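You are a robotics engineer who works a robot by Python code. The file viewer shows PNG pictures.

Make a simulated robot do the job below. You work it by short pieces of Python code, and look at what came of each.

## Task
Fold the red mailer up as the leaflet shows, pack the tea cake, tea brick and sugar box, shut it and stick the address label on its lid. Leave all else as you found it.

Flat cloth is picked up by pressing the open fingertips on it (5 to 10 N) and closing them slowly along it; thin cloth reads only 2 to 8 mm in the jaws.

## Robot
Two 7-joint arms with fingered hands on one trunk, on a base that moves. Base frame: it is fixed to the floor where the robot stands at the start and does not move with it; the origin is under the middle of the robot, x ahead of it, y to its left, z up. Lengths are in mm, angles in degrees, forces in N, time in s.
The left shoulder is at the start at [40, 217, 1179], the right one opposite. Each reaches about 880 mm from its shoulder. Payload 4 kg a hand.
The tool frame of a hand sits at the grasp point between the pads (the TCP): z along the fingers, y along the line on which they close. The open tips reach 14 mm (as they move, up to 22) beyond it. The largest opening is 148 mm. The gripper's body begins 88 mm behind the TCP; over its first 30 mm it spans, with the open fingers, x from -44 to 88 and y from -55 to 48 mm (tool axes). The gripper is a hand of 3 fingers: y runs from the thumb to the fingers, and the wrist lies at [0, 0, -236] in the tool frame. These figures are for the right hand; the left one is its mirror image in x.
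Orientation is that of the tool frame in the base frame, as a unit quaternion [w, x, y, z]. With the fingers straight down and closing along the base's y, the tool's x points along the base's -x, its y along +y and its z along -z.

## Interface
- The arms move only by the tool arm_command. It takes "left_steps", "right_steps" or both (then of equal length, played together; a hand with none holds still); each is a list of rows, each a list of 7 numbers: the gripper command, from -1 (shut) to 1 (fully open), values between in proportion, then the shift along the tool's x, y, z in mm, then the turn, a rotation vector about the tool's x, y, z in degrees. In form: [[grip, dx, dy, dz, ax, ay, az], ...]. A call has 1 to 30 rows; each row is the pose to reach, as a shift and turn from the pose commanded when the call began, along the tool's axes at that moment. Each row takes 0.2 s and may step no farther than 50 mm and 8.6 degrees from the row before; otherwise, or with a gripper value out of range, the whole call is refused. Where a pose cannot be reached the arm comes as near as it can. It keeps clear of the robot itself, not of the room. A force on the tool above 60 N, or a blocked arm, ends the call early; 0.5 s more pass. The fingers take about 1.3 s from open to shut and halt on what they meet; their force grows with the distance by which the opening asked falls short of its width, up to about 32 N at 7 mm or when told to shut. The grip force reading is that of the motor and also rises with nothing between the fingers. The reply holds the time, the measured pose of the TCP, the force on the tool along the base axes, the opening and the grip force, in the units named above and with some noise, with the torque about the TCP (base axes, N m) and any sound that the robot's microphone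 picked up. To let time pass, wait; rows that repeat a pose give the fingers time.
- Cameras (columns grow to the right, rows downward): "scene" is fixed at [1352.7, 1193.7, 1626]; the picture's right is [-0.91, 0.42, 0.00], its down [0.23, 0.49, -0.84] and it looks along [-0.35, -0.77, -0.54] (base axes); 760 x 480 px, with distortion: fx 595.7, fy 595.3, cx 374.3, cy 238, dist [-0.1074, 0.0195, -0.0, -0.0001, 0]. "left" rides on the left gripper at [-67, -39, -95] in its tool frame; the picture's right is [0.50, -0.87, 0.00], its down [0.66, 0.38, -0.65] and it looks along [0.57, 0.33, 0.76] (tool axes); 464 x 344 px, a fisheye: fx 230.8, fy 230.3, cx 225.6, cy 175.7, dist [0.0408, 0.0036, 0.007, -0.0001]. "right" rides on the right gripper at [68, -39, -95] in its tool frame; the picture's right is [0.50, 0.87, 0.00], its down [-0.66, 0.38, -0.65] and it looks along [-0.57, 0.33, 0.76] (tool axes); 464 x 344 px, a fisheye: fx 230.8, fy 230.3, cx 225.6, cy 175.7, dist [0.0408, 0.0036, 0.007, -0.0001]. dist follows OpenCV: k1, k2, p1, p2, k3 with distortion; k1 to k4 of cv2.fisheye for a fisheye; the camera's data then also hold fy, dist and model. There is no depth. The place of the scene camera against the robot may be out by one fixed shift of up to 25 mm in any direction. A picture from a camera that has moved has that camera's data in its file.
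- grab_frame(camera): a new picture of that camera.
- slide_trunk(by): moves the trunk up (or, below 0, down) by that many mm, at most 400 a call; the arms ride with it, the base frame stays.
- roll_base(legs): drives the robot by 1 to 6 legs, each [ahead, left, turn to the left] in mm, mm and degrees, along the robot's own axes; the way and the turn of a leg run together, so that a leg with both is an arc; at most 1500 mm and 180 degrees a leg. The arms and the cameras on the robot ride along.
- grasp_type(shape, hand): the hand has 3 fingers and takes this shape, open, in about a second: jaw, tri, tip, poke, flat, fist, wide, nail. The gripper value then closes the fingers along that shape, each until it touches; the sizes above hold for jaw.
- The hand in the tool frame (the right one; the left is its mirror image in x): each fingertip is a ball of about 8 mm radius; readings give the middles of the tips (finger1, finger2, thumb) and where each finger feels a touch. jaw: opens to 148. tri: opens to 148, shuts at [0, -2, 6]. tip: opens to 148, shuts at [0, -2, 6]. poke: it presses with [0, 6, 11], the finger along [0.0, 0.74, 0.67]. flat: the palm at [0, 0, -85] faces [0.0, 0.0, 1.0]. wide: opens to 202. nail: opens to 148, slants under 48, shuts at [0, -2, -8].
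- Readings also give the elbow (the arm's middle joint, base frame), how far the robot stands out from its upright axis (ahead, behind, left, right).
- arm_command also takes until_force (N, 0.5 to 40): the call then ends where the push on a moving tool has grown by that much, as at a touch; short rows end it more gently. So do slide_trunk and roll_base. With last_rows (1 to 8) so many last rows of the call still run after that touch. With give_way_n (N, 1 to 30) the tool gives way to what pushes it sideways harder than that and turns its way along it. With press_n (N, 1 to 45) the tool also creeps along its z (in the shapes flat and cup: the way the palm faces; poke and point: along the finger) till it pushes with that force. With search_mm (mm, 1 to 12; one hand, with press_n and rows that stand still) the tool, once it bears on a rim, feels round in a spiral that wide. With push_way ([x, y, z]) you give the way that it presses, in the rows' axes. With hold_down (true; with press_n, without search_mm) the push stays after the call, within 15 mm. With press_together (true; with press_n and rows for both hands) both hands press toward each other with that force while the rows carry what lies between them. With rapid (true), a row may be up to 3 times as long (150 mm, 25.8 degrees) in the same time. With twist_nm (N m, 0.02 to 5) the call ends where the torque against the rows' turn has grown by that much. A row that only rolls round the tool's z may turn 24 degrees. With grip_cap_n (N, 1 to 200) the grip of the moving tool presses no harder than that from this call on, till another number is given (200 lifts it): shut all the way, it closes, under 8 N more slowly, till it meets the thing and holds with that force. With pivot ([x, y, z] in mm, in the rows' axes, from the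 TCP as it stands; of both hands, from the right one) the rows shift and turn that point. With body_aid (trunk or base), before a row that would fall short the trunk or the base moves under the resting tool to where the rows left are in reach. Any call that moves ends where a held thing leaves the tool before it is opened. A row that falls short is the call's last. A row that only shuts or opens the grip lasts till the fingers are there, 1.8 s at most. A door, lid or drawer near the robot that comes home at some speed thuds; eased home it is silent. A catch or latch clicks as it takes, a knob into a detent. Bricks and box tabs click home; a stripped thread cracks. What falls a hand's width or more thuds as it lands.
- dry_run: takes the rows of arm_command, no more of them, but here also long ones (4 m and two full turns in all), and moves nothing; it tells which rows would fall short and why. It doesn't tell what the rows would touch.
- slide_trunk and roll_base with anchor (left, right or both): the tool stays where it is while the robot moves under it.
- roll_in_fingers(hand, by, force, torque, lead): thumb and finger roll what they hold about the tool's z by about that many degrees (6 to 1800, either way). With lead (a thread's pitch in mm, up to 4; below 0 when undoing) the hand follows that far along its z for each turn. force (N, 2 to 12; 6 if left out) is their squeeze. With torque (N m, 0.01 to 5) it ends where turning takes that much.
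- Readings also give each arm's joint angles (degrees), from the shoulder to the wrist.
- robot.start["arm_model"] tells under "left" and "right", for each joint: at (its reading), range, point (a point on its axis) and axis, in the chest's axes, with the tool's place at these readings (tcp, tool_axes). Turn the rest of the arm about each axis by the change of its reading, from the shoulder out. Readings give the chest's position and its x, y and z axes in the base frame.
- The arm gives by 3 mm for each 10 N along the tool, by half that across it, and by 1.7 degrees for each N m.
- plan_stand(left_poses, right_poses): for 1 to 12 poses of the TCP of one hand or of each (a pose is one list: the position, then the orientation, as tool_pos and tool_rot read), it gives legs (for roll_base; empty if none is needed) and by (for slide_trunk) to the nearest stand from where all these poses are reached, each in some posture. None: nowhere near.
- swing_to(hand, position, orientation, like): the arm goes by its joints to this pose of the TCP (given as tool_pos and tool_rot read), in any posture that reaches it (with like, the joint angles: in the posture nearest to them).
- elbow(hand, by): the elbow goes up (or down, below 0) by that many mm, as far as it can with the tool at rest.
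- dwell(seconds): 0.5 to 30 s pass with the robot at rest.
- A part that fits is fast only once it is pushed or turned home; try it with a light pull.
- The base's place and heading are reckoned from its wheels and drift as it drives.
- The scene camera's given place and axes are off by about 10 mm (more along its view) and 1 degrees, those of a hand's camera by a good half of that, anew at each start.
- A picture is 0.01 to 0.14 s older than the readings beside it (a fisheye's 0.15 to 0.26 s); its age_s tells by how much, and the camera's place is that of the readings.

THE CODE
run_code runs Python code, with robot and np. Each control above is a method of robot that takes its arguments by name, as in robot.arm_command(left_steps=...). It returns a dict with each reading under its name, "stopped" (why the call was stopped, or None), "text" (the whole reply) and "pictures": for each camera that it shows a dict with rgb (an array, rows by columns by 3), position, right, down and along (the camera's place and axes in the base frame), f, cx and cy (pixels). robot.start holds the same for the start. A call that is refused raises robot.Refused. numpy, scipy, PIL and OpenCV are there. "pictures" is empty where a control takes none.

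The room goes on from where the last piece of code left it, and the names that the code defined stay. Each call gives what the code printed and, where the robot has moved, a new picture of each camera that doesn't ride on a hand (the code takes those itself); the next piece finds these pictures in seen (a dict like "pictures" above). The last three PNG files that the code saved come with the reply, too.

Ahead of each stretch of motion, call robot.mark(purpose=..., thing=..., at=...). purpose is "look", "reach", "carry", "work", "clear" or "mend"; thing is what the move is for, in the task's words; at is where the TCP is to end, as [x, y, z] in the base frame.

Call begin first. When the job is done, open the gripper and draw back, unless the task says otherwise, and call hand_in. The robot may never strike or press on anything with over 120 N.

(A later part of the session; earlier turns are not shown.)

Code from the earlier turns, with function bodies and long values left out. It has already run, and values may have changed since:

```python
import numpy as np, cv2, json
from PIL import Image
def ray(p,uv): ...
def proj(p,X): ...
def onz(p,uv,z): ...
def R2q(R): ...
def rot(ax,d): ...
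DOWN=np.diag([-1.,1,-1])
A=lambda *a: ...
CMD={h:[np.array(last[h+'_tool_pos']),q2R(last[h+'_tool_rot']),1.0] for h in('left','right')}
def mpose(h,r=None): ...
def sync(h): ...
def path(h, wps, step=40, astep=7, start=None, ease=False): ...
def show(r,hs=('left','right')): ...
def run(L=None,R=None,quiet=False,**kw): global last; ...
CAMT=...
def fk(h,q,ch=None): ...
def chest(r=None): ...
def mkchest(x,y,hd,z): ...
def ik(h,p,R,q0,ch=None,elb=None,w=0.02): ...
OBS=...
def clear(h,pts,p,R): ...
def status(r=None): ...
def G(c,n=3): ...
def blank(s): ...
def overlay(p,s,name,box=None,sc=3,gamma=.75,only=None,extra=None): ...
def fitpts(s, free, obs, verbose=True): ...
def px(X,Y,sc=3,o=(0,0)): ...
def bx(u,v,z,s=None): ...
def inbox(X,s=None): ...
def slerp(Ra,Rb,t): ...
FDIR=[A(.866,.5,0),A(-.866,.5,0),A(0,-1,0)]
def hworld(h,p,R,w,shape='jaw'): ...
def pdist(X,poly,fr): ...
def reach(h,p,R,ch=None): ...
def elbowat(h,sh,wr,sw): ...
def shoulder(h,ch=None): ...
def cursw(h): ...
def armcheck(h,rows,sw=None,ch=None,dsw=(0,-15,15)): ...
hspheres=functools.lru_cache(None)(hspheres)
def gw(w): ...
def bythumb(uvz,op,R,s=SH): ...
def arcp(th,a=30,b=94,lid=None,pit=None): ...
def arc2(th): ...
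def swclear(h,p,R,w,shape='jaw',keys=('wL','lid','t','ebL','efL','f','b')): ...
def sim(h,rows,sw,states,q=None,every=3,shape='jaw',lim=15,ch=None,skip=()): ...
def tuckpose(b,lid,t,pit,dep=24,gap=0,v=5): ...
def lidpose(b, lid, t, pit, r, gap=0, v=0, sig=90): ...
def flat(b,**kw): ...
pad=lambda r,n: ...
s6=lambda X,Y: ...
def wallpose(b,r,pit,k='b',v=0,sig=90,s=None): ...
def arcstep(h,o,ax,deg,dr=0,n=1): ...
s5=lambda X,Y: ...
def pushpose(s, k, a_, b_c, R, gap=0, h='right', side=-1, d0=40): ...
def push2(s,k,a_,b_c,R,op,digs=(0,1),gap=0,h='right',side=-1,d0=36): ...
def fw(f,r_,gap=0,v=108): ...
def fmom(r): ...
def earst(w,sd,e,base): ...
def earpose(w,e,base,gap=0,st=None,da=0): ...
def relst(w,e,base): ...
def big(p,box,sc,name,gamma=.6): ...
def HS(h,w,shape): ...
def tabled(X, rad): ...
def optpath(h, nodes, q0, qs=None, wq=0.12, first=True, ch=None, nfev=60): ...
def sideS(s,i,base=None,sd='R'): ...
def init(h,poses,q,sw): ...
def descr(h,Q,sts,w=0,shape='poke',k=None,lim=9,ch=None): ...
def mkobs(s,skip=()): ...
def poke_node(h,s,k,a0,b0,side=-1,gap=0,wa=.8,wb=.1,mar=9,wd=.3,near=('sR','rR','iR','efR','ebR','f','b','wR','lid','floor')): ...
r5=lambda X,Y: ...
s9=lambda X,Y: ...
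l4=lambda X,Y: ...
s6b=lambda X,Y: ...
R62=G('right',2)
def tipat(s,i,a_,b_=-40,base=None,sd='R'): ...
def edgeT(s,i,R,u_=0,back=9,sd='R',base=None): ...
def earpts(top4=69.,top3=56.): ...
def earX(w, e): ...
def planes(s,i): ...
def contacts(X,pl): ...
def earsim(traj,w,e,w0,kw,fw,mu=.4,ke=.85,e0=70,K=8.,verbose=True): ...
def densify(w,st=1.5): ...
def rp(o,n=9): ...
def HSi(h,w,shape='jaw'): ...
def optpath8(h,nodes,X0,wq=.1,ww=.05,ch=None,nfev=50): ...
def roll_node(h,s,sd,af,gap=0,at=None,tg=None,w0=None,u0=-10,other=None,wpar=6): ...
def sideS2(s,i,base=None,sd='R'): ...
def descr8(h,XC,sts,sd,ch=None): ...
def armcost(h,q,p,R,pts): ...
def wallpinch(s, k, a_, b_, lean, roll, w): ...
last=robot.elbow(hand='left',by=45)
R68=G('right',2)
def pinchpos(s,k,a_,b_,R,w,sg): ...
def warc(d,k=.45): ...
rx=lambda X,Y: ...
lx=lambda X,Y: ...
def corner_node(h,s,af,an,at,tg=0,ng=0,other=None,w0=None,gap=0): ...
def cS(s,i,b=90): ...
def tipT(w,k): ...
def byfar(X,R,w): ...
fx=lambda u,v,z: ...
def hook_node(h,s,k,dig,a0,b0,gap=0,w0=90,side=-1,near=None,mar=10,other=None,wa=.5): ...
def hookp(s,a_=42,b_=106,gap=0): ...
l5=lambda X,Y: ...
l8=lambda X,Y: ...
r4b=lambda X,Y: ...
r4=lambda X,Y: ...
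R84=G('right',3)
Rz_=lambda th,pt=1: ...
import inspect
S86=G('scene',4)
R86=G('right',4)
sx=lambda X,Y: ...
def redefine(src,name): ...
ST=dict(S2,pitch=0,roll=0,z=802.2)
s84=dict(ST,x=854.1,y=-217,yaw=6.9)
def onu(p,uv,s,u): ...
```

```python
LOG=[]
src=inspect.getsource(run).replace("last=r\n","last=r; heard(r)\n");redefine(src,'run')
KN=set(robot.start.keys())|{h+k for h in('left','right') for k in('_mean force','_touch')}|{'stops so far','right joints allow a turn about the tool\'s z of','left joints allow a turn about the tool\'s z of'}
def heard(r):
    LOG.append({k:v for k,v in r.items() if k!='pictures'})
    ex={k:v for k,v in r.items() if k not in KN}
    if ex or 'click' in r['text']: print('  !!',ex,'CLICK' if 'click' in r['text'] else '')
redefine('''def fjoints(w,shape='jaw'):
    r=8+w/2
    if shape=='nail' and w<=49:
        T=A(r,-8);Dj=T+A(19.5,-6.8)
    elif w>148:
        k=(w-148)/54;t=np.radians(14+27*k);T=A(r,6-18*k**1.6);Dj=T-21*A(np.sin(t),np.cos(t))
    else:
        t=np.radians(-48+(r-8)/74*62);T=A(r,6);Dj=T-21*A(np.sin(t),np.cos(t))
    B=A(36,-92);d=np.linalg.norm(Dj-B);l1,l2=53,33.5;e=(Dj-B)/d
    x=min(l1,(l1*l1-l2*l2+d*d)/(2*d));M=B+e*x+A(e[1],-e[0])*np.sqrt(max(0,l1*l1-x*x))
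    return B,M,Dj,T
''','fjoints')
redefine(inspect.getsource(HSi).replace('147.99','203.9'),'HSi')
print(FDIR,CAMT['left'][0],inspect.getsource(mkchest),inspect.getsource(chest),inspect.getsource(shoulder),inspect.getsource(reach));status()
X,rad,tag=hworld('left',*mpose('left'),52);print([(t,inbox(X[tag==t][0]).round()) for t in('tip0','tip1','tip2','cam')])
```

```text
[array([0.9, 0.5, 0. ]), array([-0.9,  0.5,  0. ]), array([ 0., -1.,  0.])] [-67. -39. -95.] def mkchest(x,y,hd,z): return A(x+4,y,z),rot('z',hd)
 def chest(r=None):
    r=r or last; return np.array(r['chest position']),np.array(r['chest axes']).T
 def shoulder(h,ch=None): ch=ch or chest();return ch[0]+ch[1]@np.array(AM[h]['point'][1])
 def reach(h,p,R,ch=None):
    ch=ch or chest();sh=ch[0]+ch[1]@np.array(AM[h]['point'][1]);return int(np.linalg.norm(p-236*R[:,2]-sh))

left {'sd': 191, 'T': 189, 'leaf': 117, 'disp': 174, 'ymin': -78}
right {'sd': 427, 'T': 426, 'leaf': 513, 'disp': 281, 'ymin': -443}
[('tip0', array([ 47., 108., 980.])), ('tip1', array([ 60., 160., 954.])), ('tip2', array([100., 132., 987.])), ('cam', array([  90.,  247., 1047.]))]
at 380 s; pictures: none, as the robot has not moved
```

```python
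def ear2_node(h,s,a0,z0=36,gap=0,other=None,wmax=200,pit=None):
    ob=mkobs(s);_,tag=HS(h,0,'jaw');pairs=(('efL',1),('ebL',2))
    idx={d:np.where(tag=='tip%d'%d)[0][0] for d in range(3)};own={k:np.isin(tag,['tip%d'%d,'f%d.2'%d]) for k,d in pairs};mid={k:tag=='f%d.1'%d for k,d in pairs}
    near=('efL','ebL','f','b','wL','lid','floor','sL','iL')
    def r(p,R,w):
        S_,_=HSi(h,w);X=S_[:,:3]@R.T+p;rad=S_[:,3];out=[[max(0,w-wmax),max(0,6-w)]]
        for k,d in pairs:
            o,a,b,n=ob[k][1];c=X[idx[d]]-o;dn=-(c@n)-10.2-gap
            out.append([.4*(c@a-a0),.12*(c@b-z0),max(0,c@b-50),max(0,c@a-max(a0,64)),.8*dn,3*min(0,dn)])
        for kk in near:
            dd=pdist(X,*ob[kk])-rad;m=np.full(len(X),9.)
            if kk in own: m[:]=4;m[own[kk]]=min(gap,3);m[mid[kk]]=min(gap,3)
            if kk in('f','b'): m[:]=4
            out.append(.9*np.maximum(0,m-dd))
        if other is not None: out.append(.5*np.maximum(0,15-(np.linalg.norm(X[:,None]-other[0][None],axis=2)-other[1][None]).min(1)+rad))
        return np.concatenate(out)
    return r
DY=-80
ch2=(chest()[0]+A(0,DY,0),chest()[1]);SB=dict(ST,y=ST['y']+DY)
pr,Rr=mpose('right');oth=hworld('right',pr+A(0,DY,0),Rr,6)[:2]
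es=[0,15,35,60,90,115,140,160,172]
sts=[dict(SB,efL=e,ebL=e) for e in es];a0s=[60,58,56,55,55,55,55,55,55]
nodes=[ear2_node('left',s,a,other=oth,gap=(3 if j==0 else 0)) for j,(s,a) in enumerate(zip(sts,a0s))]
def guess(s,e,a0,tau=30):
    er=np.radians(e);u=81-a0*np.sin(er)+10*np.cos(er);v=120.5+a0*np.cos(er)+10*np.sin(er);r_=u/.866
    Rb=rot('z',s['yaw'])@rot('x',-tau)
    # tip0 leads (-v)
    d0=A(0,-1,0);z=A(0,0,-1);R0=None
    for sig in range(0,360,30):
        Rt=rot('z',sig)@DOWN
        if (Rt@FDIR[0])@d0>.99: R0=Rt
    R=Rb@R0;mid=(tipT(2*(r_-8),1)+tipT(2*(r_-8),2))/2
    return bx(0,v,838,s)-R@mid,R,2*(r_-8)
gs=[guess(s,e,a) for s,e,a in zip(sts,es,a0s)];print(gs[0][1][:,2])
q=np.array(last['left_joint angles']);X0=[]
for p,R,w in gs:
    q,err,pts=ik('left',p,R,q,ch2,elb=elbowat('left',shoulder('left',ch2),p-236*R[:,2],cursw('left')));X0.append(np.r_[q,w]);print(p.round(),round(w),q.round(),round(err,1),reach('left',p,R,ch2))
XE,c=optpath8('left',nodes,X0,ch=ch2,ww=.01,wq=.15);print(c)
descr('left',XE[:,:7],sts,XE[:,7],'jaw',lim=9,ch=ch2);print(XE[:,7].round())
```

```text
[ 0.1 -0.5 -0.9]
[ 812. -159.  870.] 194 [  90.    1. -118.   62.  -72.   44.   80.] 0.0 582
[ 810. -153.  865.] 159 [  90.    1. -120.   63.  -70.   42.   80.] 0.0 580
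[ 810. -151.  860.] 116 [  90.    2. -120.   63.  -70.   41.   79.] 0.0 580
[ 811. -157.  854.] 73 [  89.    0. -120.   62.  -69.   42.   79.] 0.0 584
[ 815. -176.  851.] 44 [  88.   -3. -120.   56.  -67.   43.   76.] 0.0 597
[ 820. -200.  851.] 46 [  87.   -8. -120.   48.  -65.   46.   72.] 0.0 611
[ 826. -227.  854.] 72 [  85.  -14. -120.   38.  -63.   50.   67.] 0.0 627
[ 830. -246.  859.] 106 [  83.  -19. -120.   26.  -61.   56.   60.] 0.0 639
[ 832. -256.  862.] 131 [ 77. -20. -94.  22. -93.  64.  61.] 2.6 646
134.60056484130226
0 [ 809. -161.  884.] pit 0 rol -41 y [-0.9 -0.4  0.3] [90, 7, -118, 70, -62, 30, 77] el [ 634.  198. 1182.] tab 49 ymin -241  {'efL': (-3, 'f1.2'), 'ebL': (-3, 'f2.2')}
1 [ 807. -151.  881.] pit 0 rol -34 y [-0.9 -0.4  0.3] [92, 5, -120, 68, -64, 36, 77] el [ 634.  186. 1195.] tab 44 ymin -232  {'efL': (-2, 'f1.2'), 'ebL': (-1, 'f2.2')}
2 [ 808. -151.  863.] pit 0 rol -30 y [-0.9 -0.4  0.3] [91, 2, -122, 64, -66, 40, 77] el [ 633.  166. 1187.] tab 31 ymin -218  {'efL': (0, 'tip1'), 'ebL': (0, 'tip2')}
3 [ 810. -158.  855.] pit 0 rol -29 y [-0.9 -0.4  0.3] [90, 0, -121, 60, -67, 43, 77] el [ 632.  154. 1179.] tab 30 ymin -206  {'efL': (0, 'tip1'), 'ebL': (0, 'tip2')}
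4 [ 814. -177.  852.] pit 0 rol -29 y [-0.9 -0.4  0.3] [88, -3, -120, 56, -68, 44, 76] el [ 629.  134. 1170.] tab 30 ymin -214  {'efL': (0, 'tip1'), 'ebL': (0, 'tip2')}
5 [ 818. -201.  851.] pit 0 rol -30 y [-0.9 -0.4  0.2] [86, -7, -119, 51, -69, 44, 76] el [ 624.  113. 1161.] tab 29 ymin -238  {'efL': (0, 'tip1'), 'ebL': (0, 'tip2')}
6 [ 823. -227.  855.] pit 2 rol -32 y [-0.9 -0.4  0.2] [85, -10, -117, 47, -71, 44, 75] el [ 619.   94. 1152.] tab 28 ymin -274  {'efL': (0, 'tip1'), 'ebL': (0, 'tip2')}
7 [ 827. -246.  859.] pit 3 rol -34 y [-0.9 -0.4  0.2] [83, -11, -114, 44, -73, 43, 75] el [ 615.   84. 1143.] tab 24 ymin -306  {'efL': (0, 'tip1'), 'ebL': (0, 'tip2')}
8 [ 828. -254.  865.] pit 3 rol -37 y [-0.9 -0.4  0.2] [82, -11, -111, 44, -75, 42, 75] el [ 614.   84. 1139.] tab 26 ymin -323  {'efL': (0, 'tip1'), 'ebL': (0, 'tip2')}
[204. 164. 118.  75.  46.  47.  73. 107. 131.]
at 380 s; pictures: none, as the robot has not moved
```

```python
print(onz(S86,sx(951,757),800),onz(S86,sx(955,612),874),onz(S86,sx(1090,730),874),onz(S86,sx(1024,841),802),blank(ST)[0]['iL'])
big(S86,(390,160,470,245),12,'s.png',.55)
```

```text
[[705.3 -39.6 800. ]] [[705.7 -39.4 874. ]] [[701.4  74.7 874. ]] [[710.4  39.4 802. ]] [[724.4 -29.9 804. ]
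 [712.4  43.2 805.7]
 [854.4  72.6 805.7]
 [872.3   0.7 804. ]]
at 380 s; pictures: s.png
```

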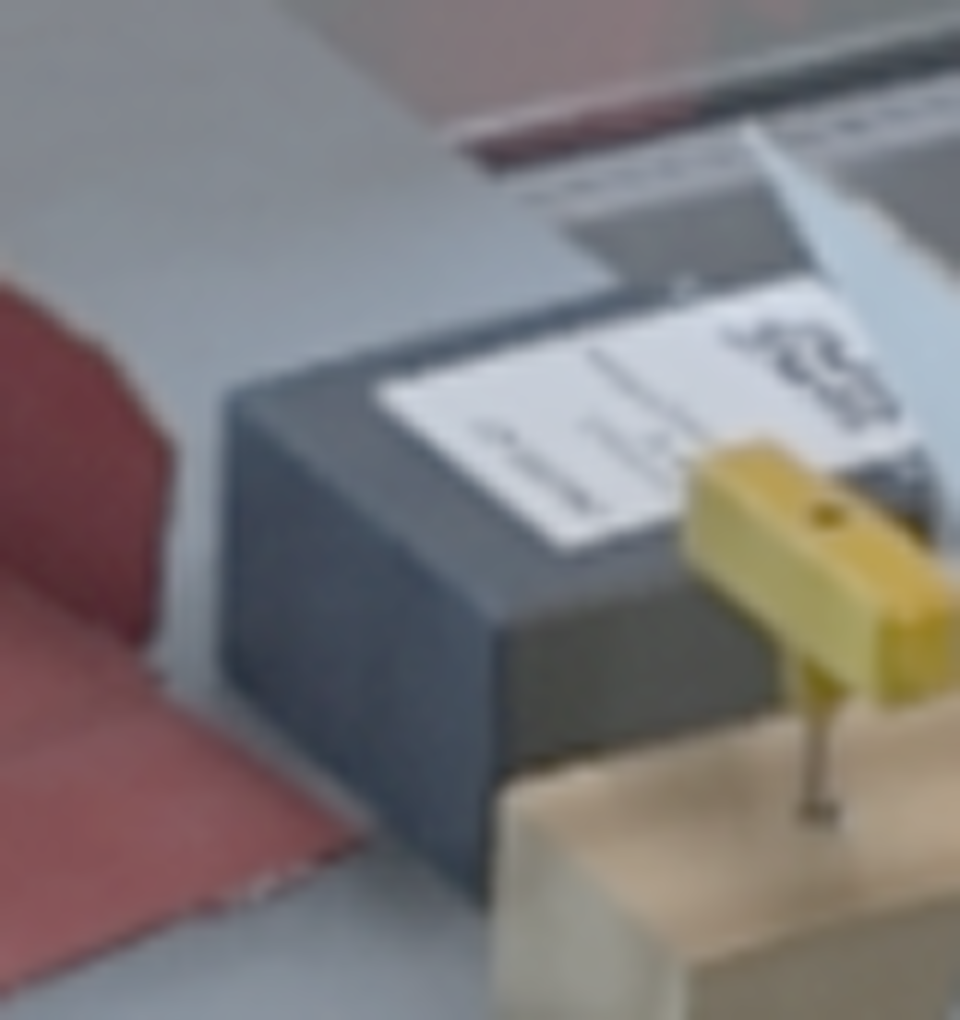

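```python
robot.mark(purpose='carry',thing='red mailer',at=[846,-420,824])
r=robot.roll_base(legs=[[9.4,-80,0]]);last=r;heard(r);sync('left');sync('right');show(r);print(r['robot x, y, heading'],r['chest position']);status()
S87=G('scene',4);R87=G('right',3);L87=G('left',3)
d=mpose('right')[0]-pr;print(d);SB=dict(ST,x=ST['x']+d[0],y=ST['y']+d[1])
overlay(S87,SB,'s.png',(250,90,470,250),6,.8);overlay(L87,SB,'l.png')
```

```text
t 381.9 stopped: None
  left [ 886.7 -146.9  978.3] err [0. 0. 0.] aerr 0.0 F [-0.3, -0.2, 1.1] w 50.4 gf 0.0 elb [636.5, 176.6, 1253.0] q [101, 2, -116, 70, -98, 44, 64]
  right [ 846.4 -421.5  823.2] err [0. 0. 0.] aerr 0.0 F [0.2, 0.7, -1.1] w 21.7 gf 32.4 elb [572.0, -445.9, 1157.2] q [85, 37, -111, 52, -100, 77, 13]
  extra {'right_touch': [None, [-6.6, 4.8, 2.0], [-0.7, -6.3, 1.7]], 'stops so far': 2}
[229.3, -26.3, -1.0] [237.2, -26.1, 1197.5]
left {'sd': 185, 'T': 233, 'leaf': 143, 'disp': 191, 'ymin': -157}
right {'sd': 486, 'T': 506, 'leaf': 593, 'disp': 358, 'ymin': -524}
[  8.2 -81.   -1.3]
at 382 s; pictures: scene, s.png, l.png
```

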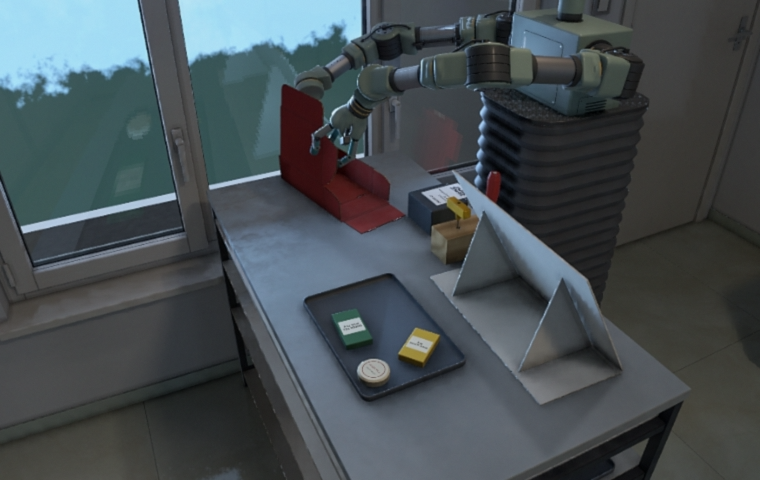

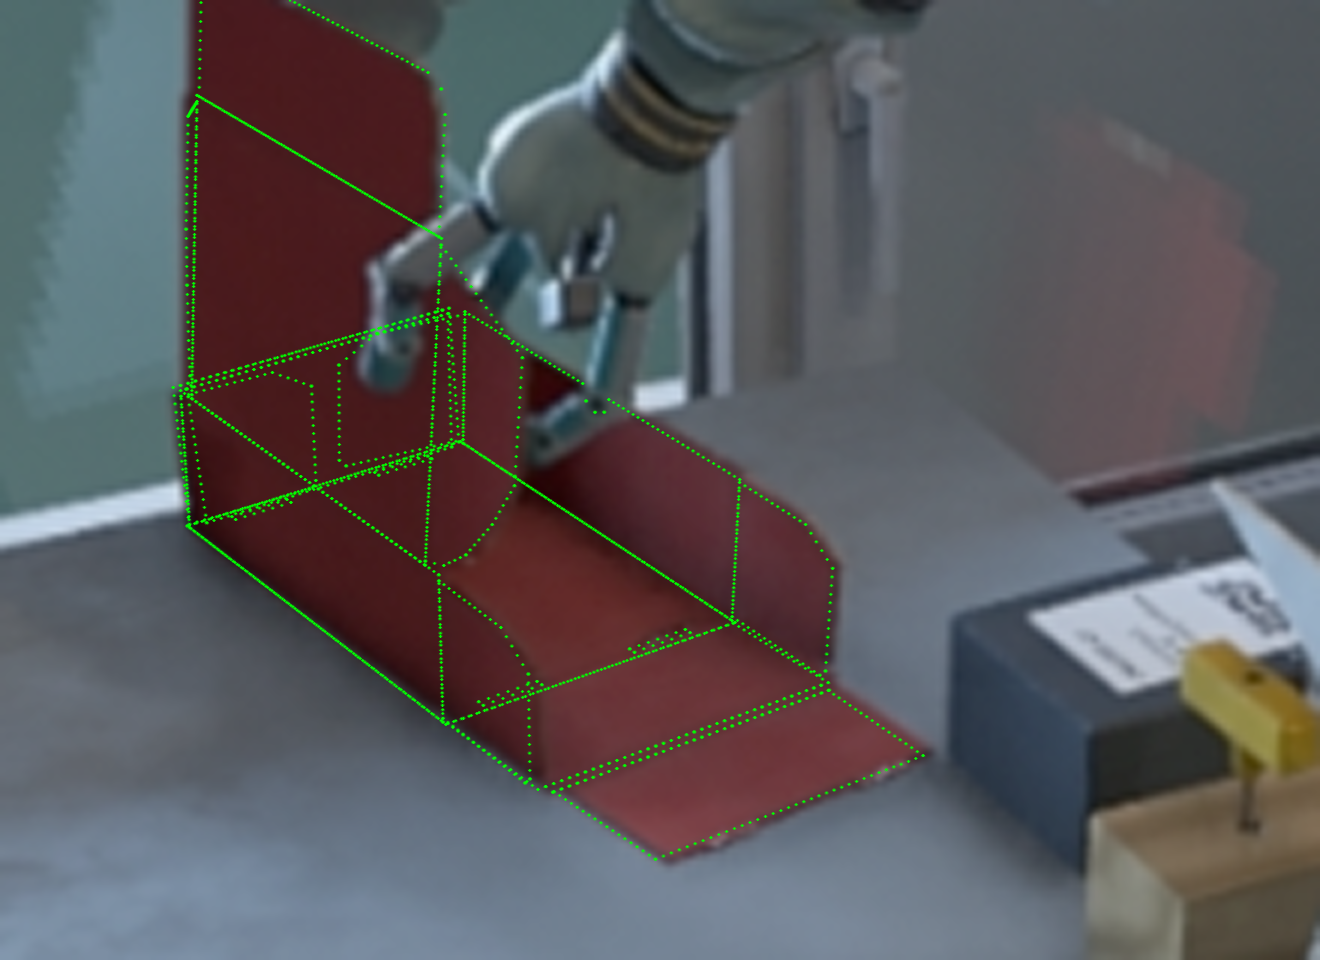

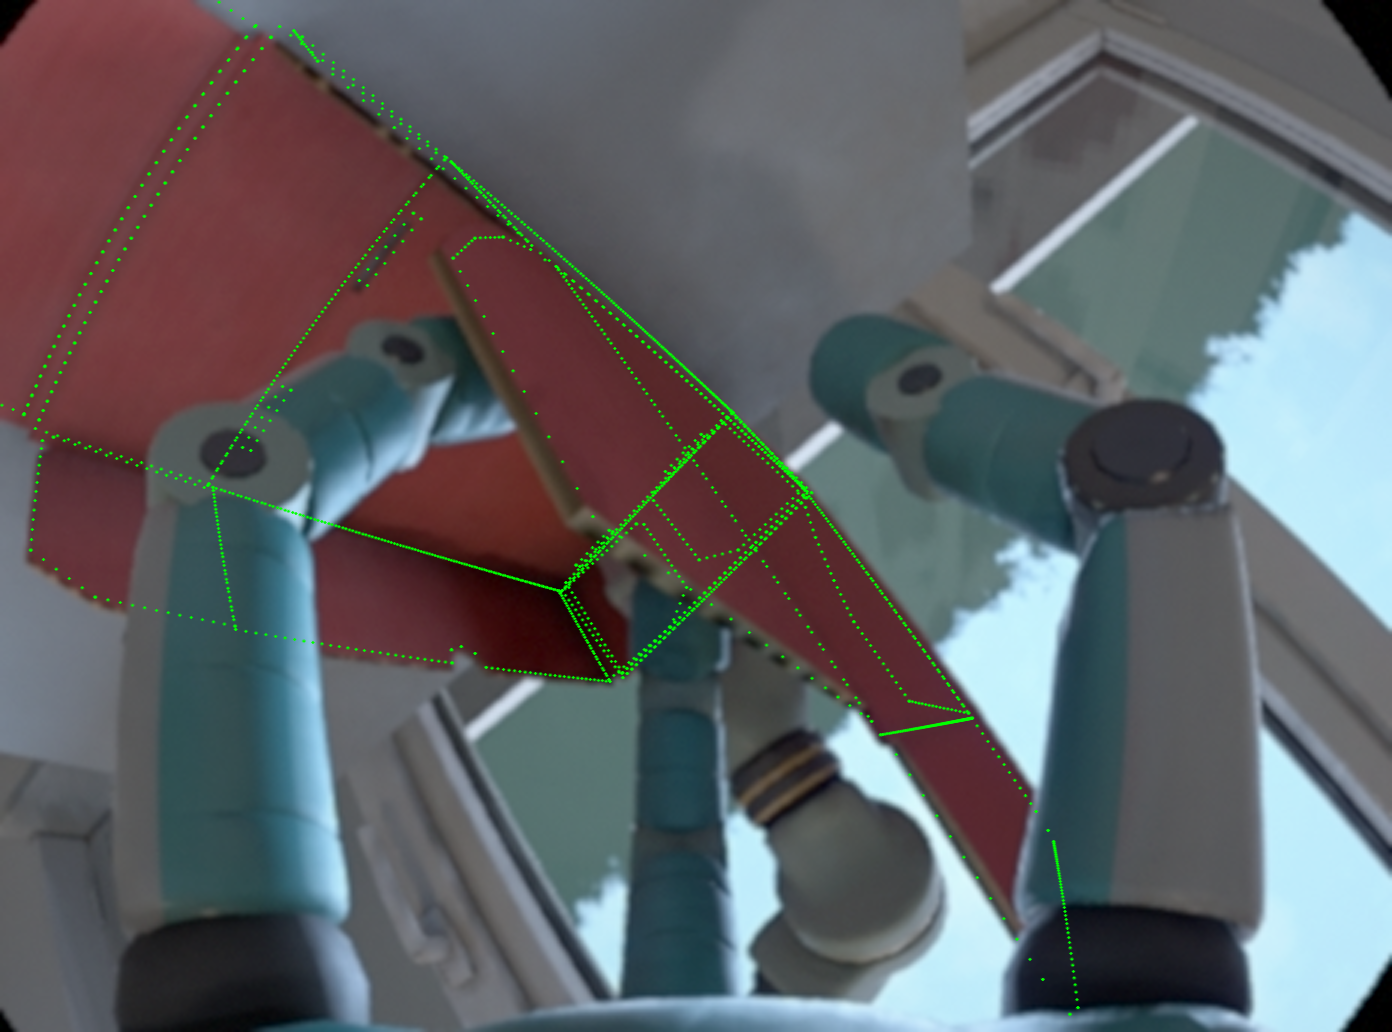

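```python
obs=[(S87,'iL',1,sx(934,751)),(S87,'iL',2,sx(668,865)),(S87,'floor',3,sx(189,524)),(S87,'efL',3,sx(841,566)),(S87,'ebL',2,sx(541,786)),(S87,'lid',1,sx(190,97)),
(L87,'f',(73.5,-120.5),px(608,682)),(L87,'efL',3,px(26,562)),(L87,'sL',1,px(32,440)),(L87,'floor',0,px(563,590)),(L87,'wL',4,px(431,252)),(L87,'wL',5,px(572,520)),
(L87,'slotLb',(58,116.5),px(409,224)),(L87,'slotLb',(26,116.5),px(357,290)),(R87,'sR',0,px(962,437)),(R87,'sR',3,px(258,469))]
ST=fitpts(SB,['x','y','yaw','f','b','lid','wL','sL'],obs)
def earplan(S0):
    pr,Rr=mpose('right');oth=hworld('right',pr,Rr,6)[:2]
    sts=[dict(S0,efL=e,ebL=e) for e in es]
    nodes=[ear2_node('left',s,a,other=oth,gap=(3 if j==0 else 0),wmax=201) for j,(s,a) in enumerate(zip(sts,a0s))]
    X,c=optpath8('left',nodes,XE,ww=.01,wq=.15);print(c);descr('left',X[:,:7],sts,X[:,7],'jaw',lim=9);print(X[:,7].round());return X,sts
XE,stsE=earplan(ST)
p0,R0,_=fk('left',XE[0,:7]);U,V=rot('z',ST['yaw'])[:,0],rot('z',ST['yaw'])[:,1];Z=A(0,0,1)
pl,Rl=mpose('left');pre=p0+V*40+Z*5
rowsL=path('left',[(pl+V*75-U*3,Rl,gw(52),3),(pl+V*85-U*50-Z*30,slerp(Rl,R0,.6),gw(80)),(pre,R0,1,4)],step=30,astep=6)
sim('left',rowsL,cursw('left'),ST,every=1,lim=20);print(cursw('left'))
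```

```text
{'x': 845.3, 'y': -295.5, 'yaw': 12.4, 'f': 85.5, 'b': 84.9, 'lid': 12.7, 'wL': 3.4, 'sL': 0.8} res [-0.3  0.4  0.1 -1.1  0.2  0.3 -0.  -0.4 -0.3 -1.5 -0.   0.3  0.1  0.2  0.6  0.1  0.1 -0.6 -0.8  0.7  4.2  1.  -0.2 -0.1 -0.4 -0.5 -0.6  0.  -1.1
 -0.2  2.7  3.4]
317.25271298979015
0 [ 815. -155.  890.] pit 0 rol -50 y [-0.9 -0.3  0.4] [86, 12, -114, 75, -56, 20, 71] el [ 637.  235. 1158.] tab 47 ymin -221  {'efL': (-5, 'f1.2'), 'ebL': (-5, 'f2.2')}
1 [ 813. -148.  885.] pit 0 rol -41 y [-0.9 -0.4  0.3] [90, 9, -119, 72, -60, 29, 76] el [ 641.  211. 1186.] tab 44 ymin -225  {'efL': (-3, 'f1.2'), 'ebL': (-2, 'f2.2')}
2 [ 814. -153.  866.] pit 0 rol -33 y [-0.9 -0.4  0.3] [91, 3, -122, 66, -64, 36, 79] el [ 642.  176. 1189.] tab 32 ymin -220  {'efL': (0, 'tip1'), 'ebL': (0, 'tip2')}
3 [ 816. -160.  858.] pit 0 rol -29 y [-0.9 -0.4  0.3] [90, -1, -122, 62, -67, 41, 80] el [ 640.  153. 1184.] tab 32 ymin -211  {'efL': (0, 'tip1'), 'ebL': (0, 'tip2')}
4 [ 820. -179.  856.] pit 0 rol -29 y [-0.9 -0.4  0.2] [89, -4, -120, 57, -70, 43, 80] el [ 637.  134. 1175.] tab 34 ymin -219  {'efL': (0, 'tip1'), 'ebL': (0, 'tip2')}
5 [ 825. -203.  856.] pit 1 rol -31 y [-0.9 -0.4  0.2] [87, -6, -118, 53, -71, 43, 79] el [ 633.  117. 1164.] tab 33 ymin -242  {'efL': (0, 'tip1'), 'ebL': (0, 'tip2')}
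6 [ 830. -228.  861.] pit 2 rol -35 y [-0.9 -0.4  0.2] [85, -8, -116, 50, -71, 40, 78] el [ 630.  106. 1154.] tab 32 ymin -277  {'efL': (0, 'tip1'), 'ebL': (0, 'tip2')}
7 [ 833. -246.  867.] pit 2 rol -38 y [-0.9 -0.4  0.3] [84, -9, -113, 49, -72, 37, 78] el [ 628.  101. 1146.] tab 30 ymin -307  {'efL': (0, 'tip1'), 'ebL': (0, 'tip2')}
8 [ 835. -254.  870.] pit 2 rol -41 y [-0.9 -0.4  0.3] [82, -8, -111, 49, -72, 36, 77] el [ 627.  102. 1139.] tab 28 ymin -322  {'efL': (0, 'tip1'), 'ebL': (0, 'tip2')}
[204. 170. 124.  80.  52.  53.  79. 113. 137.]
0 [ 880. -123.  978.] 553 [101, 6, -116, 74, -99, 43, 64] 0.0 el [ 638.  195. 1256.] {'sd': 187, 'T': 224, 'leaf': 138, 'disp': 181} {'wL': (5, 'tip1')}
1 [874. -98. 978.] 538 [102, 10, -116, 79, -101, 43, 67] 0.0 el [ 635.  220. 1261.] {'sd': 193, 'T': 205, 'leaf': 133, 'disp': 173} {'wL': (13, 'tip0')}
2 [868. -74. 978.] 524 [103, 14, -117, 83, -103, 42, 68] 0.0 el [ 632.  245. 1265.] {'sd': 195, 'T': 187, 'leaf': 124, 'disp': 168} {'wL': (15, 'tip0')}
3 [860. -74. 973.] 521 [102, 15, -117, 84, -99, 40, 70] 0.0 el [ 631.  251. 1262.] {'sd': 191, 'T': 180, 'leaf': 116, 'disp': 161} {}
4 [852. -74. 968.] 519 [102, 16, -117, 84, -95, 38, 72] 0.0 el [ 631.  258. 1258.] {'sd': 185, 'T': 171, 'leaf': 108, 'disp': 153} {}
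5 [844. -74. 963.] 516 [101, 17, -118, 85, -91, 35, 73] 0.0 el [ 630.  265. 1255.] {'sd': 179, 'T': 160, 'leaf': 100, 'disp': 146} {}
6 [836. -75. 958.] 514 [101, 18, -118, 86, -86, 32, 75] 0.0 el [ 629.  272. 1250.] {'sd': 172, 'T': 146, 'leaf': 91, 'disp': 138} {}
7 [828. -75. 953.] 511 [100, 19, -119, 87, -82, 30, 76] 0.0 el [ 628.  279. 1245.] {'sd': 165, 'T': 133, 'leaf': 81, 'disp': 129} {}
8 [820. -75. 948.] 508 [99, 20, -119, 88, -77, 27, 76] 0.0 el [ 627.  286. 1239.] {'sd': 156, 'T': 120, 'leaf': 71, 'disp': 117} {}
9 [816. -85. 935.] 513 [97, 20, -119, 86, -71, 24, 75] 0.0 el [ 629.  281. 1226.] {'sd': 143, 'T': 116, 'leaf': 60, 'disp': 97} {}
10 [813. -95. 922.] 518 [94, 19, -120, 85, -64, 21, 73] 0.0 el [ 631.  277. 1211.] {'sd': 131, 'T': 115, 'leaf': 48, 'disp': 79} {}
11 [ 810. -106.  908.] 523 [92, 18, -120, 83, -56, 19, 69] 0.0 el [ 633.  272. 1196.] {'sd': 117, 'T': 104, 'leaf': 39, 'disp': 62} {}
12 [ 806. -116.  895.] 529 [89, 17, -119, 81, -46, 17, 64] 0.0 el [ 633.  267. 1179.] {'sd': 103, 'T': 91, 'leaf': 31, 'disp': 49} {'efL': (9, 'tip1'), 'ebL': (11, 'tip2')}
26.54515843633866
at 382 s; pictures: none, as the robot has not moved
```

```python
ST.update(b=91,lid=6)
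es=[10,22,40,62,90,115,140,160,172];a0s=[64,61,58,56,55,55,55,55,55]
XE,stsE=earplan(ST)
p0,R0,_=fk('left',XE[0,:7]);R0=slerp(R0,fk('left',XE[1,:7])[1],.7);pre=p0+V*45+Z*2
rowsL=path('left',[(pl+V*70-U*5,slerp(Rl,R0,.1),gw(56),3),(pl+V*85-U*50-Z*35,slerp(Rl,R0,.65),gw(90)),(pre,R0,1,3)],step=35,astep=7)
sim('left',rowsL,cursw('left')-5,ST,every=2,lim=20)
robot.mark(purpose='reach',thing='left ears of the mailer',at=pre.tolist())
r=run(L=rowsL)
if not r['stopped']:
    r=robot.grasp_type(shape='wide',hand='left');last=r;heard(r);CMD['left'][2]=1;print(r['left_fingertips'],r['left_width'])
L88=G('left',5);S88=G('scene',3);overlay(L88,ST,'l.png');big(L88,(150,120,310,240),8,'l2.png',.5);status()
```

```text
33.251591636221036
0 [ 811. -152.  885.] pit 0 rol -42 y [-0.9 -0.4  0.3] [90, 9, -119, 74, -63, 26, 80] el [ 641.  213. 1184.] tab 45 ymin -229  {'efL': (0, 'f1.2'), 'ebL': (1, 'f2.2')}
1 [ 810. -147.  871.] pit 0 rol -36 y [-0.9 -0.4  0.3] [91, 6, -121, 70, -64, 32, 80] el [ 642.  194. 1189.] tab 33 ymin -220  {'efL': (-1, 'f1.1'), 'ebL': (0, 'f2.1')}
2 [ 812. -150.  861.] pit 0 rol -32 y [-0.9 -0.4  0.3] [91, 3, -122, 66, -66, 37, 80] el [ 642.  174. 1187.] tab 31 ymin -211  {'efL': (0, 'tip1'), 'ebL': (0, 'tip2')}
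3 [ 814. -159.  855.] pit 0 rol -29 y [-0.9 -0.4  0.3] [90, 0, -122, 62, -67, 40, 80] el [ 640.  156. 1182.] tab 29 ymin -206  {'efL': (0, 'tip1'), 'ebL': (0, 'tip2')}
4 [ 818. -179.  852.] pit 0 rol -29 y [-0.9 -0.4  0.2] [89, -3, -121, 58, -69, 42, 80] el [ 637.  136. 1174.] tab 31 ymin -216  {'efL': (0, 'tip1'), 'ebL': (0, 'tip2')}
5 [ 823. -202.  853.] pit 0 rol -31 y [-0.9 -0.4  0.2] [87, -6, -119, 54, -70, 42, 79] el [ 634.  119. 1163.] tab 30 ymin -240  {'efL': (0, 'tip1'), 'ebL': (0, 'tip2')}
6 [ 828. -228.  859.] pit 1 rol -35 y [-0.9 -0.4  0.3] [85, -8, -116, 51, -71, 40, 78] el [ 630.  107. 1152.] tab 31 ymin -275  {'efL': (0, 'tip1'), 'ebL': (0, 'tip2')}
7 [ 831. -245.  864.] pit 2 rol -38 y [-0.9 -0.4  0.3] [83, -8, -112, 49, -72, 38, 77] el [ 627.  103. 1141.] tab 29 ymin -304  {'efL': (0, 'tip1'), 'ebL': (0, 'tip2')}
8 [ 833. -253.  868.] pit 1 rol -41 y [-0.9 -0.4  0.3] [81, -8, -109, 48, -73, 37, 76] el [ 626.  105. 1133.] tab 27 ymin -319  {'efL': (0, 'tip1'), 'ebL': (0, 'tip2')}
[185. 144. 106.  71.  47.  48.  74. 108. 132.]
0 [ 880. -124.  978.] 555 [99, 7, -112, 73, -102, 47, 63] 0.0 el [ 639.  199. 1244.] {'sd': 178, 'T': 221, 'leaf': 126, 'disp': 182} {'lid': (19, 'tip0'), 'wL': (1, 'tip1')}
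2 [867. -80. 978.] 531 [100, 14, -112, 81, -102, 46, 66] 0.0 el [ 634.  246. 1250.] {'sd': 190, 'T': 192, 'leaf': 116, 'disp': 170} {'wL': (8, 'tip0')}
4 [843. -77. 961.] 524 [99, 16, -113, 83, -95, 44, 73] 0.0 el [ 633.  258. 1241.] {'sd': 179, 'T': 160, 'leaf': 101, 'disp': 147} {}
6 [820. -75. 943.] 517 [97, 18, -114, 85, -88, 41, 80] 0.0 el [ 631.  272. 1231.] {'sd': 163, 'T': 123, 'leaf': 83, 'disp': 121} {}
8 [807. -97. 906.] 528 [93, 16, -114, 82, -81, 36, 85] 0.0 el [ 635.  258. 1202.] {'sd': 135, 'T': 112, 'leaf': 61, 'disp': 74} {}
9 [ 801. -108.  887.] 534 [90, 15, -115, 80, -77, 34, 86] 0.0 el [ 637.  251. 1186.] {'sd': 120, 'T': 114, 'leaf': 53, 'disp': 53} {}
t 385.3 stopped: None
  left [ 801.3 -107.5  887.8] err [0.4 0.3 0.7] aerr 0.2 F [0.6, -0.1, 0.2] w 148.0 gf 0.0 elb [631.9, 264.1, 1166.6] q [86, 17, -108, 81, -87, 40, 89]
  extra {'right_touch': [None, [-7.1, 4.3, 2.4], None], "left joints allow a turn about the tool's z of": [260.0, -140.0], 'stops so far': 2}
[[-94.5, 55.4, -11.5], [95.0, 55.1, -12.5], [0.5, -109.0, -14.7]] 201.3
left {'sd': 111, 'T': 114, 'leaf': 45, 'disp': 54, 'ymin': -99}
right {'sd': 486, 'T': 506, 'leaf': 594, 'disp': 359, 'ymin': -525}
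at 386 s; pictures: scene, l.png, l2.png
```

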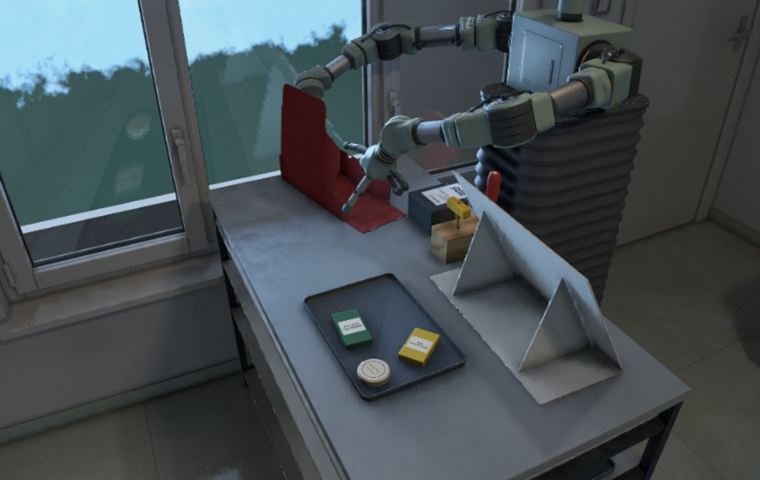

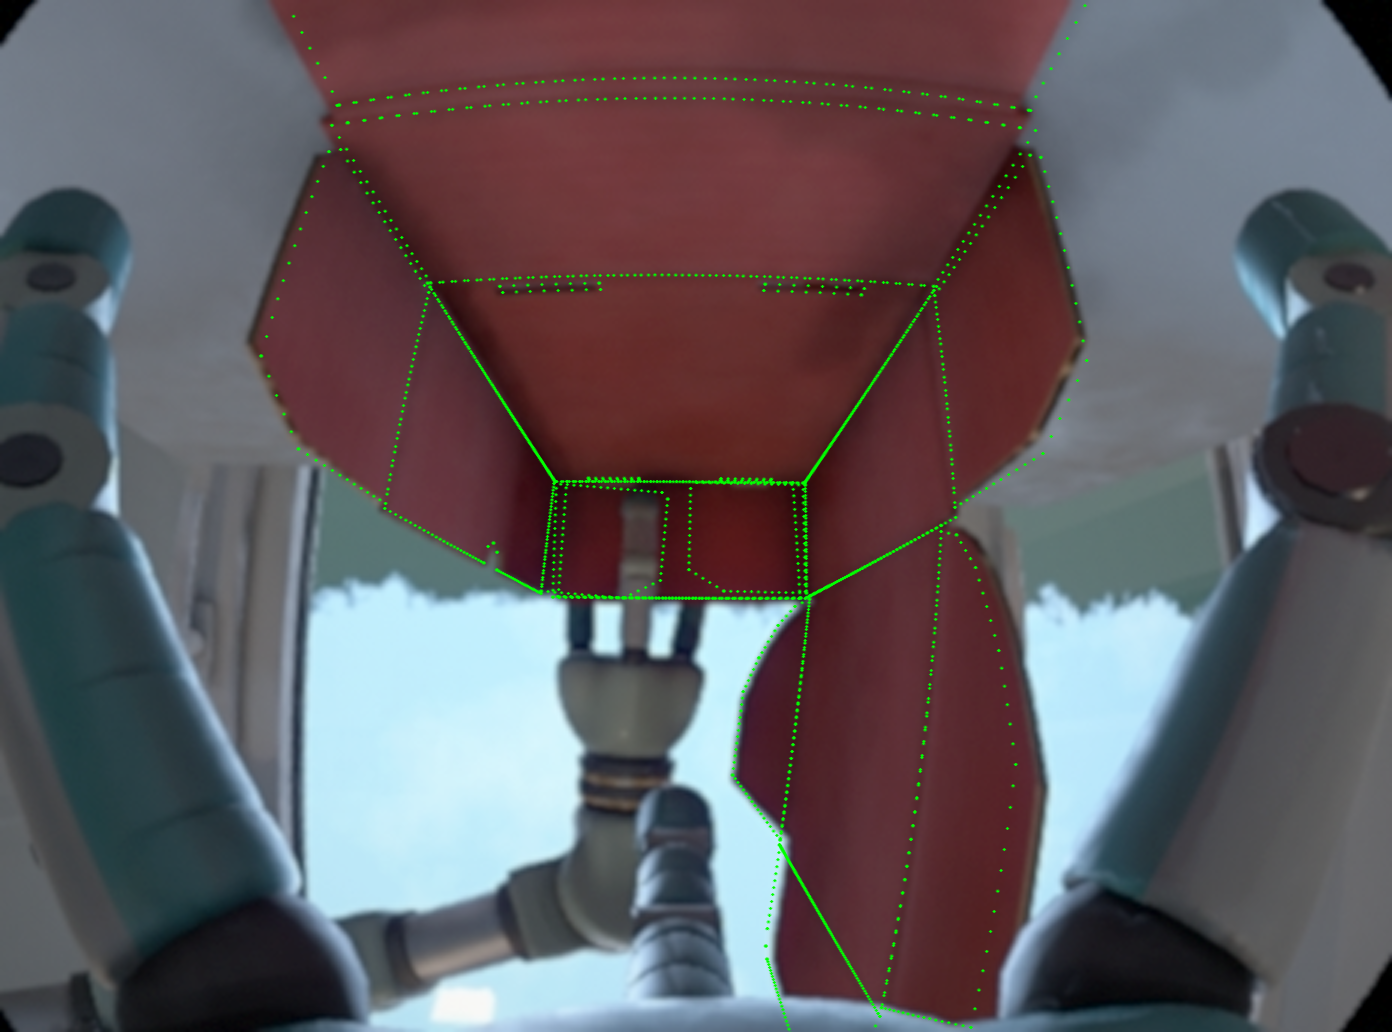

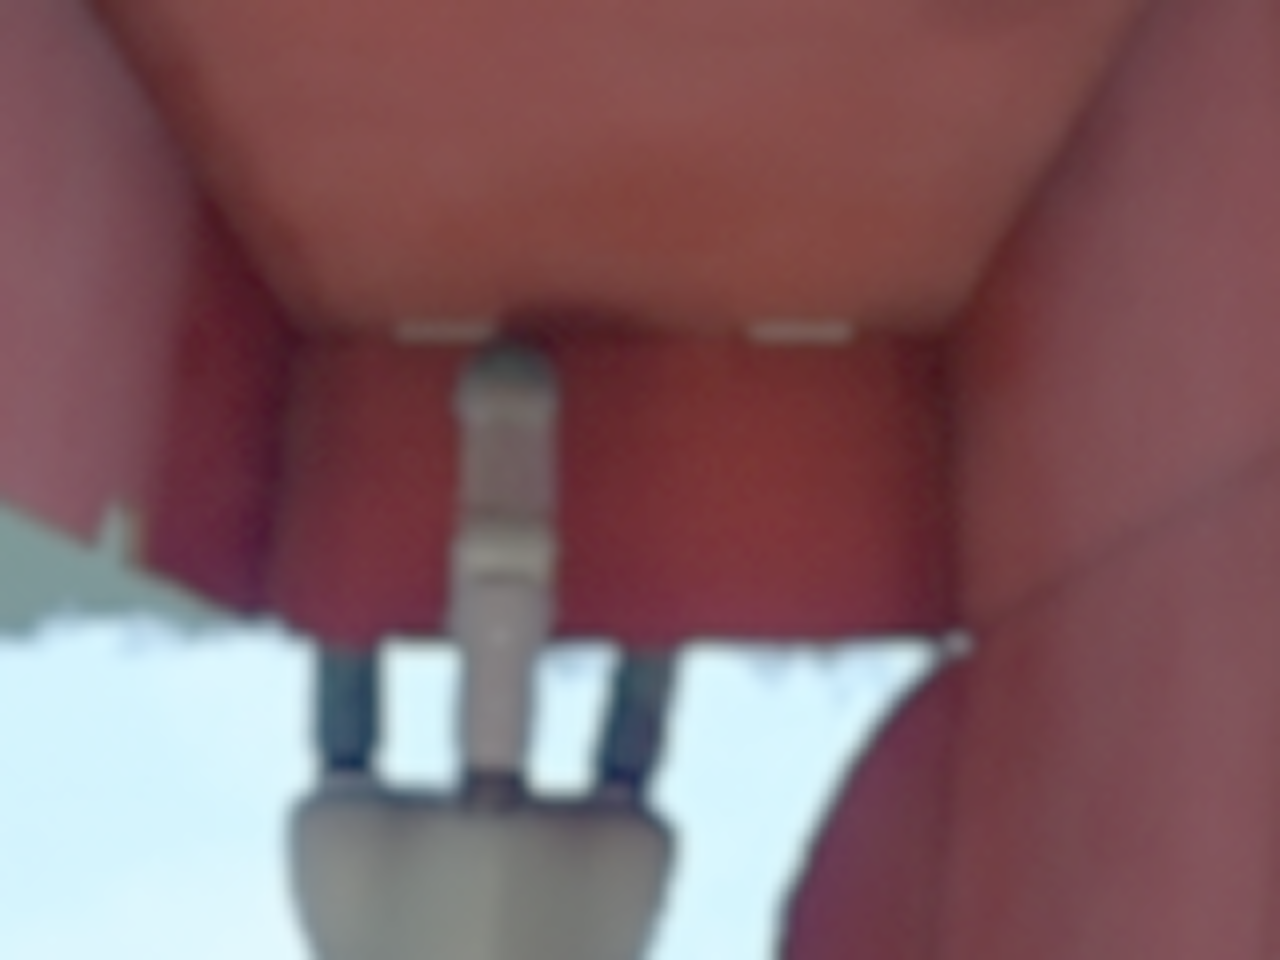

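```python
names=sorted([k for k in globals() if len(k)==3 and k[0]=='R' and k[1:].isdigit() and 52<=int(k[1:])<=79]);print(names)
ims=[]
for k in names[-20:]:
    p=globals()[k];im=cv2.resize((255*(p['rgb']/255.)**.6).astype(np.uint8),None,fx=.7,fy=.7,interpolation=cv2.INTER_AREA);cv2.putText(im,k,(5,20),0,.7,(255,255,0),2);ims.append(im)
while len(ims)%5: ims.append(ims[-1]*0)
Image.fromarray(np.vstack([np.hstack(ims[i:i+5]) for i in range(0,len(ims),5)])).save('m.png')
big(L88,(140,70,310,120),8,'l2.png',.5)
```

```text
['R52', 'R53', 'R54', 'R55', 'R56', 'R57', 'R58', 'R59', 'R60', 'R61', 'R62', 'R63', 'R64', 'R65', 'R66', 'R67', 'R68', 'R71', 'R73', 'R74', 'R75', 'R76', 'R77', 'R78', 'R79']
at 386 s; pictures: m.png, l2.png
```

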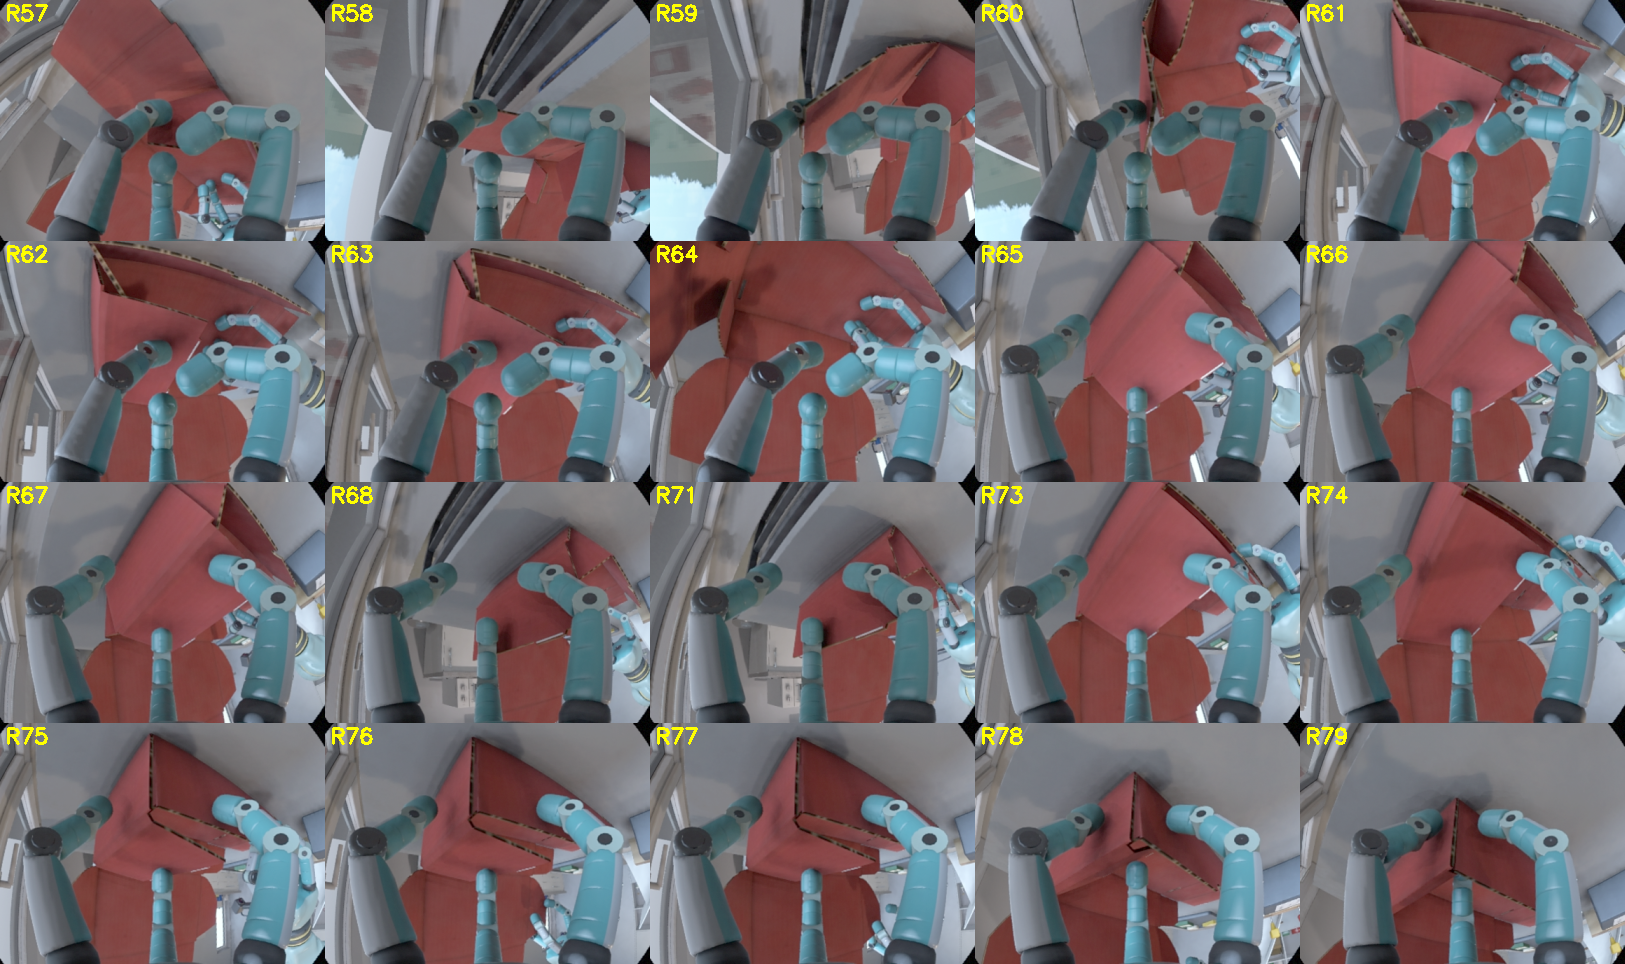

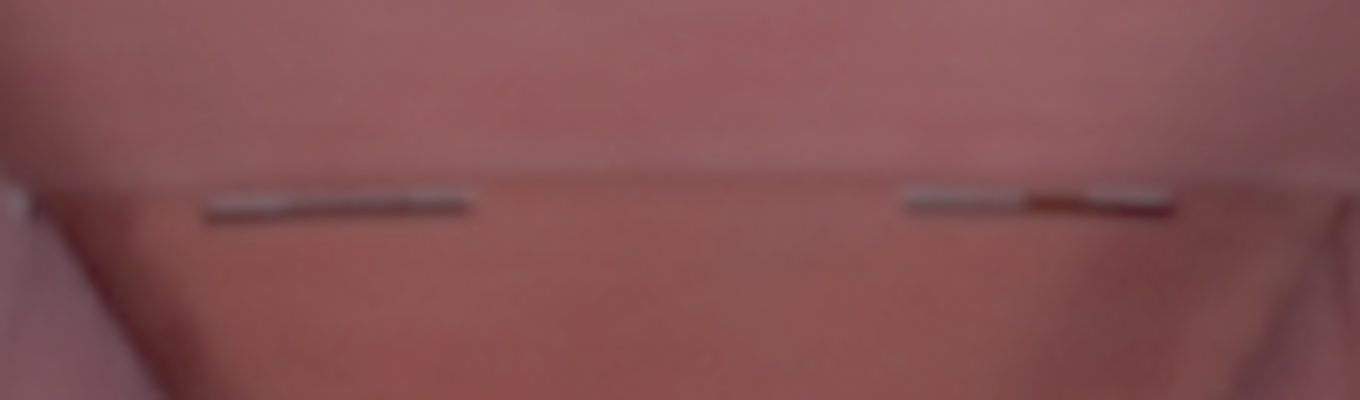

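```python
big(R68,(220,180,370,270),9,'a.png',.6);big(R62,(200,120,330,290),7,'b.png',.6)
Lq=G('left',16);big(Lq,(180,145,280,175),14,'c.png',.5)
g=Lq['rgb'].astype(float)
print(g[154:168,246:255].mean(1).round());print(g[154:168,228:238].mean(1).round())
for z in(802.2,804.2,806.2,808.2): print(z,proj(Lq,bx(42,-115.5,z)).round(2))
print([proj(Lq,bx(20,v,z)).round(2) for v,z in((-115,877.2),(-115,879.4),(-115,882))]);print(g[194:204,238:245].mean(1).round())
```

```text
[[65. 20. 16.]
 [63. 19. 16.]
 [61. 19. 16.]
 [60. 18. 15.]
 [57. 18. 15.]
 [53. 19. 16.]
 [55. 27. 23.]
 [57. 32. 28.]
 [49. 22. 20.]
 [41. 11.  9.]
 [43.  8.  8.]
 [45.  9.  8.]
 [45.  8.  8.]
 [47.  8.  9.]]
[[60. 19. 16.]
 [58. 18. 15.]
 [55. 16. 14.]
 [52. 15. 12.]
 [47. 13. 12.]
 [43. 12. 10.]
 [38. 10.  9.]
 [36.  8.  8.]
 [36.  7.  7.]
 [39.  7.  8.]
 [41.  7.  8.]
 [42.  7.  8.]
 [43.  8.  8.]
 [44.  7.  8.]]
802.2 [[248.2 159.3]]
804.2 [[248.2 160.3]]
806.2 [[248.2 161.3]]
808.2 [[248.2 162.3]]
[array([[236.8, 198.5]]), array([[236.8, 199.7]]), array([[236.8, 201.1]])]
[[ 61.  12.  18.]
 [ 61.  12.  19.]
 [ 61.  13.  20.]
 [ 60.  13.  21.]
 [ 53.  13.  22.]
 [ 50.  25.  34.]
 [ 74.  72.  83.]
 [118. 140. 154.]
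 [156. 196. 212.]
 [173. 222. 239.]]
at 386 s; pictures: a.png, b.png, c.png
```

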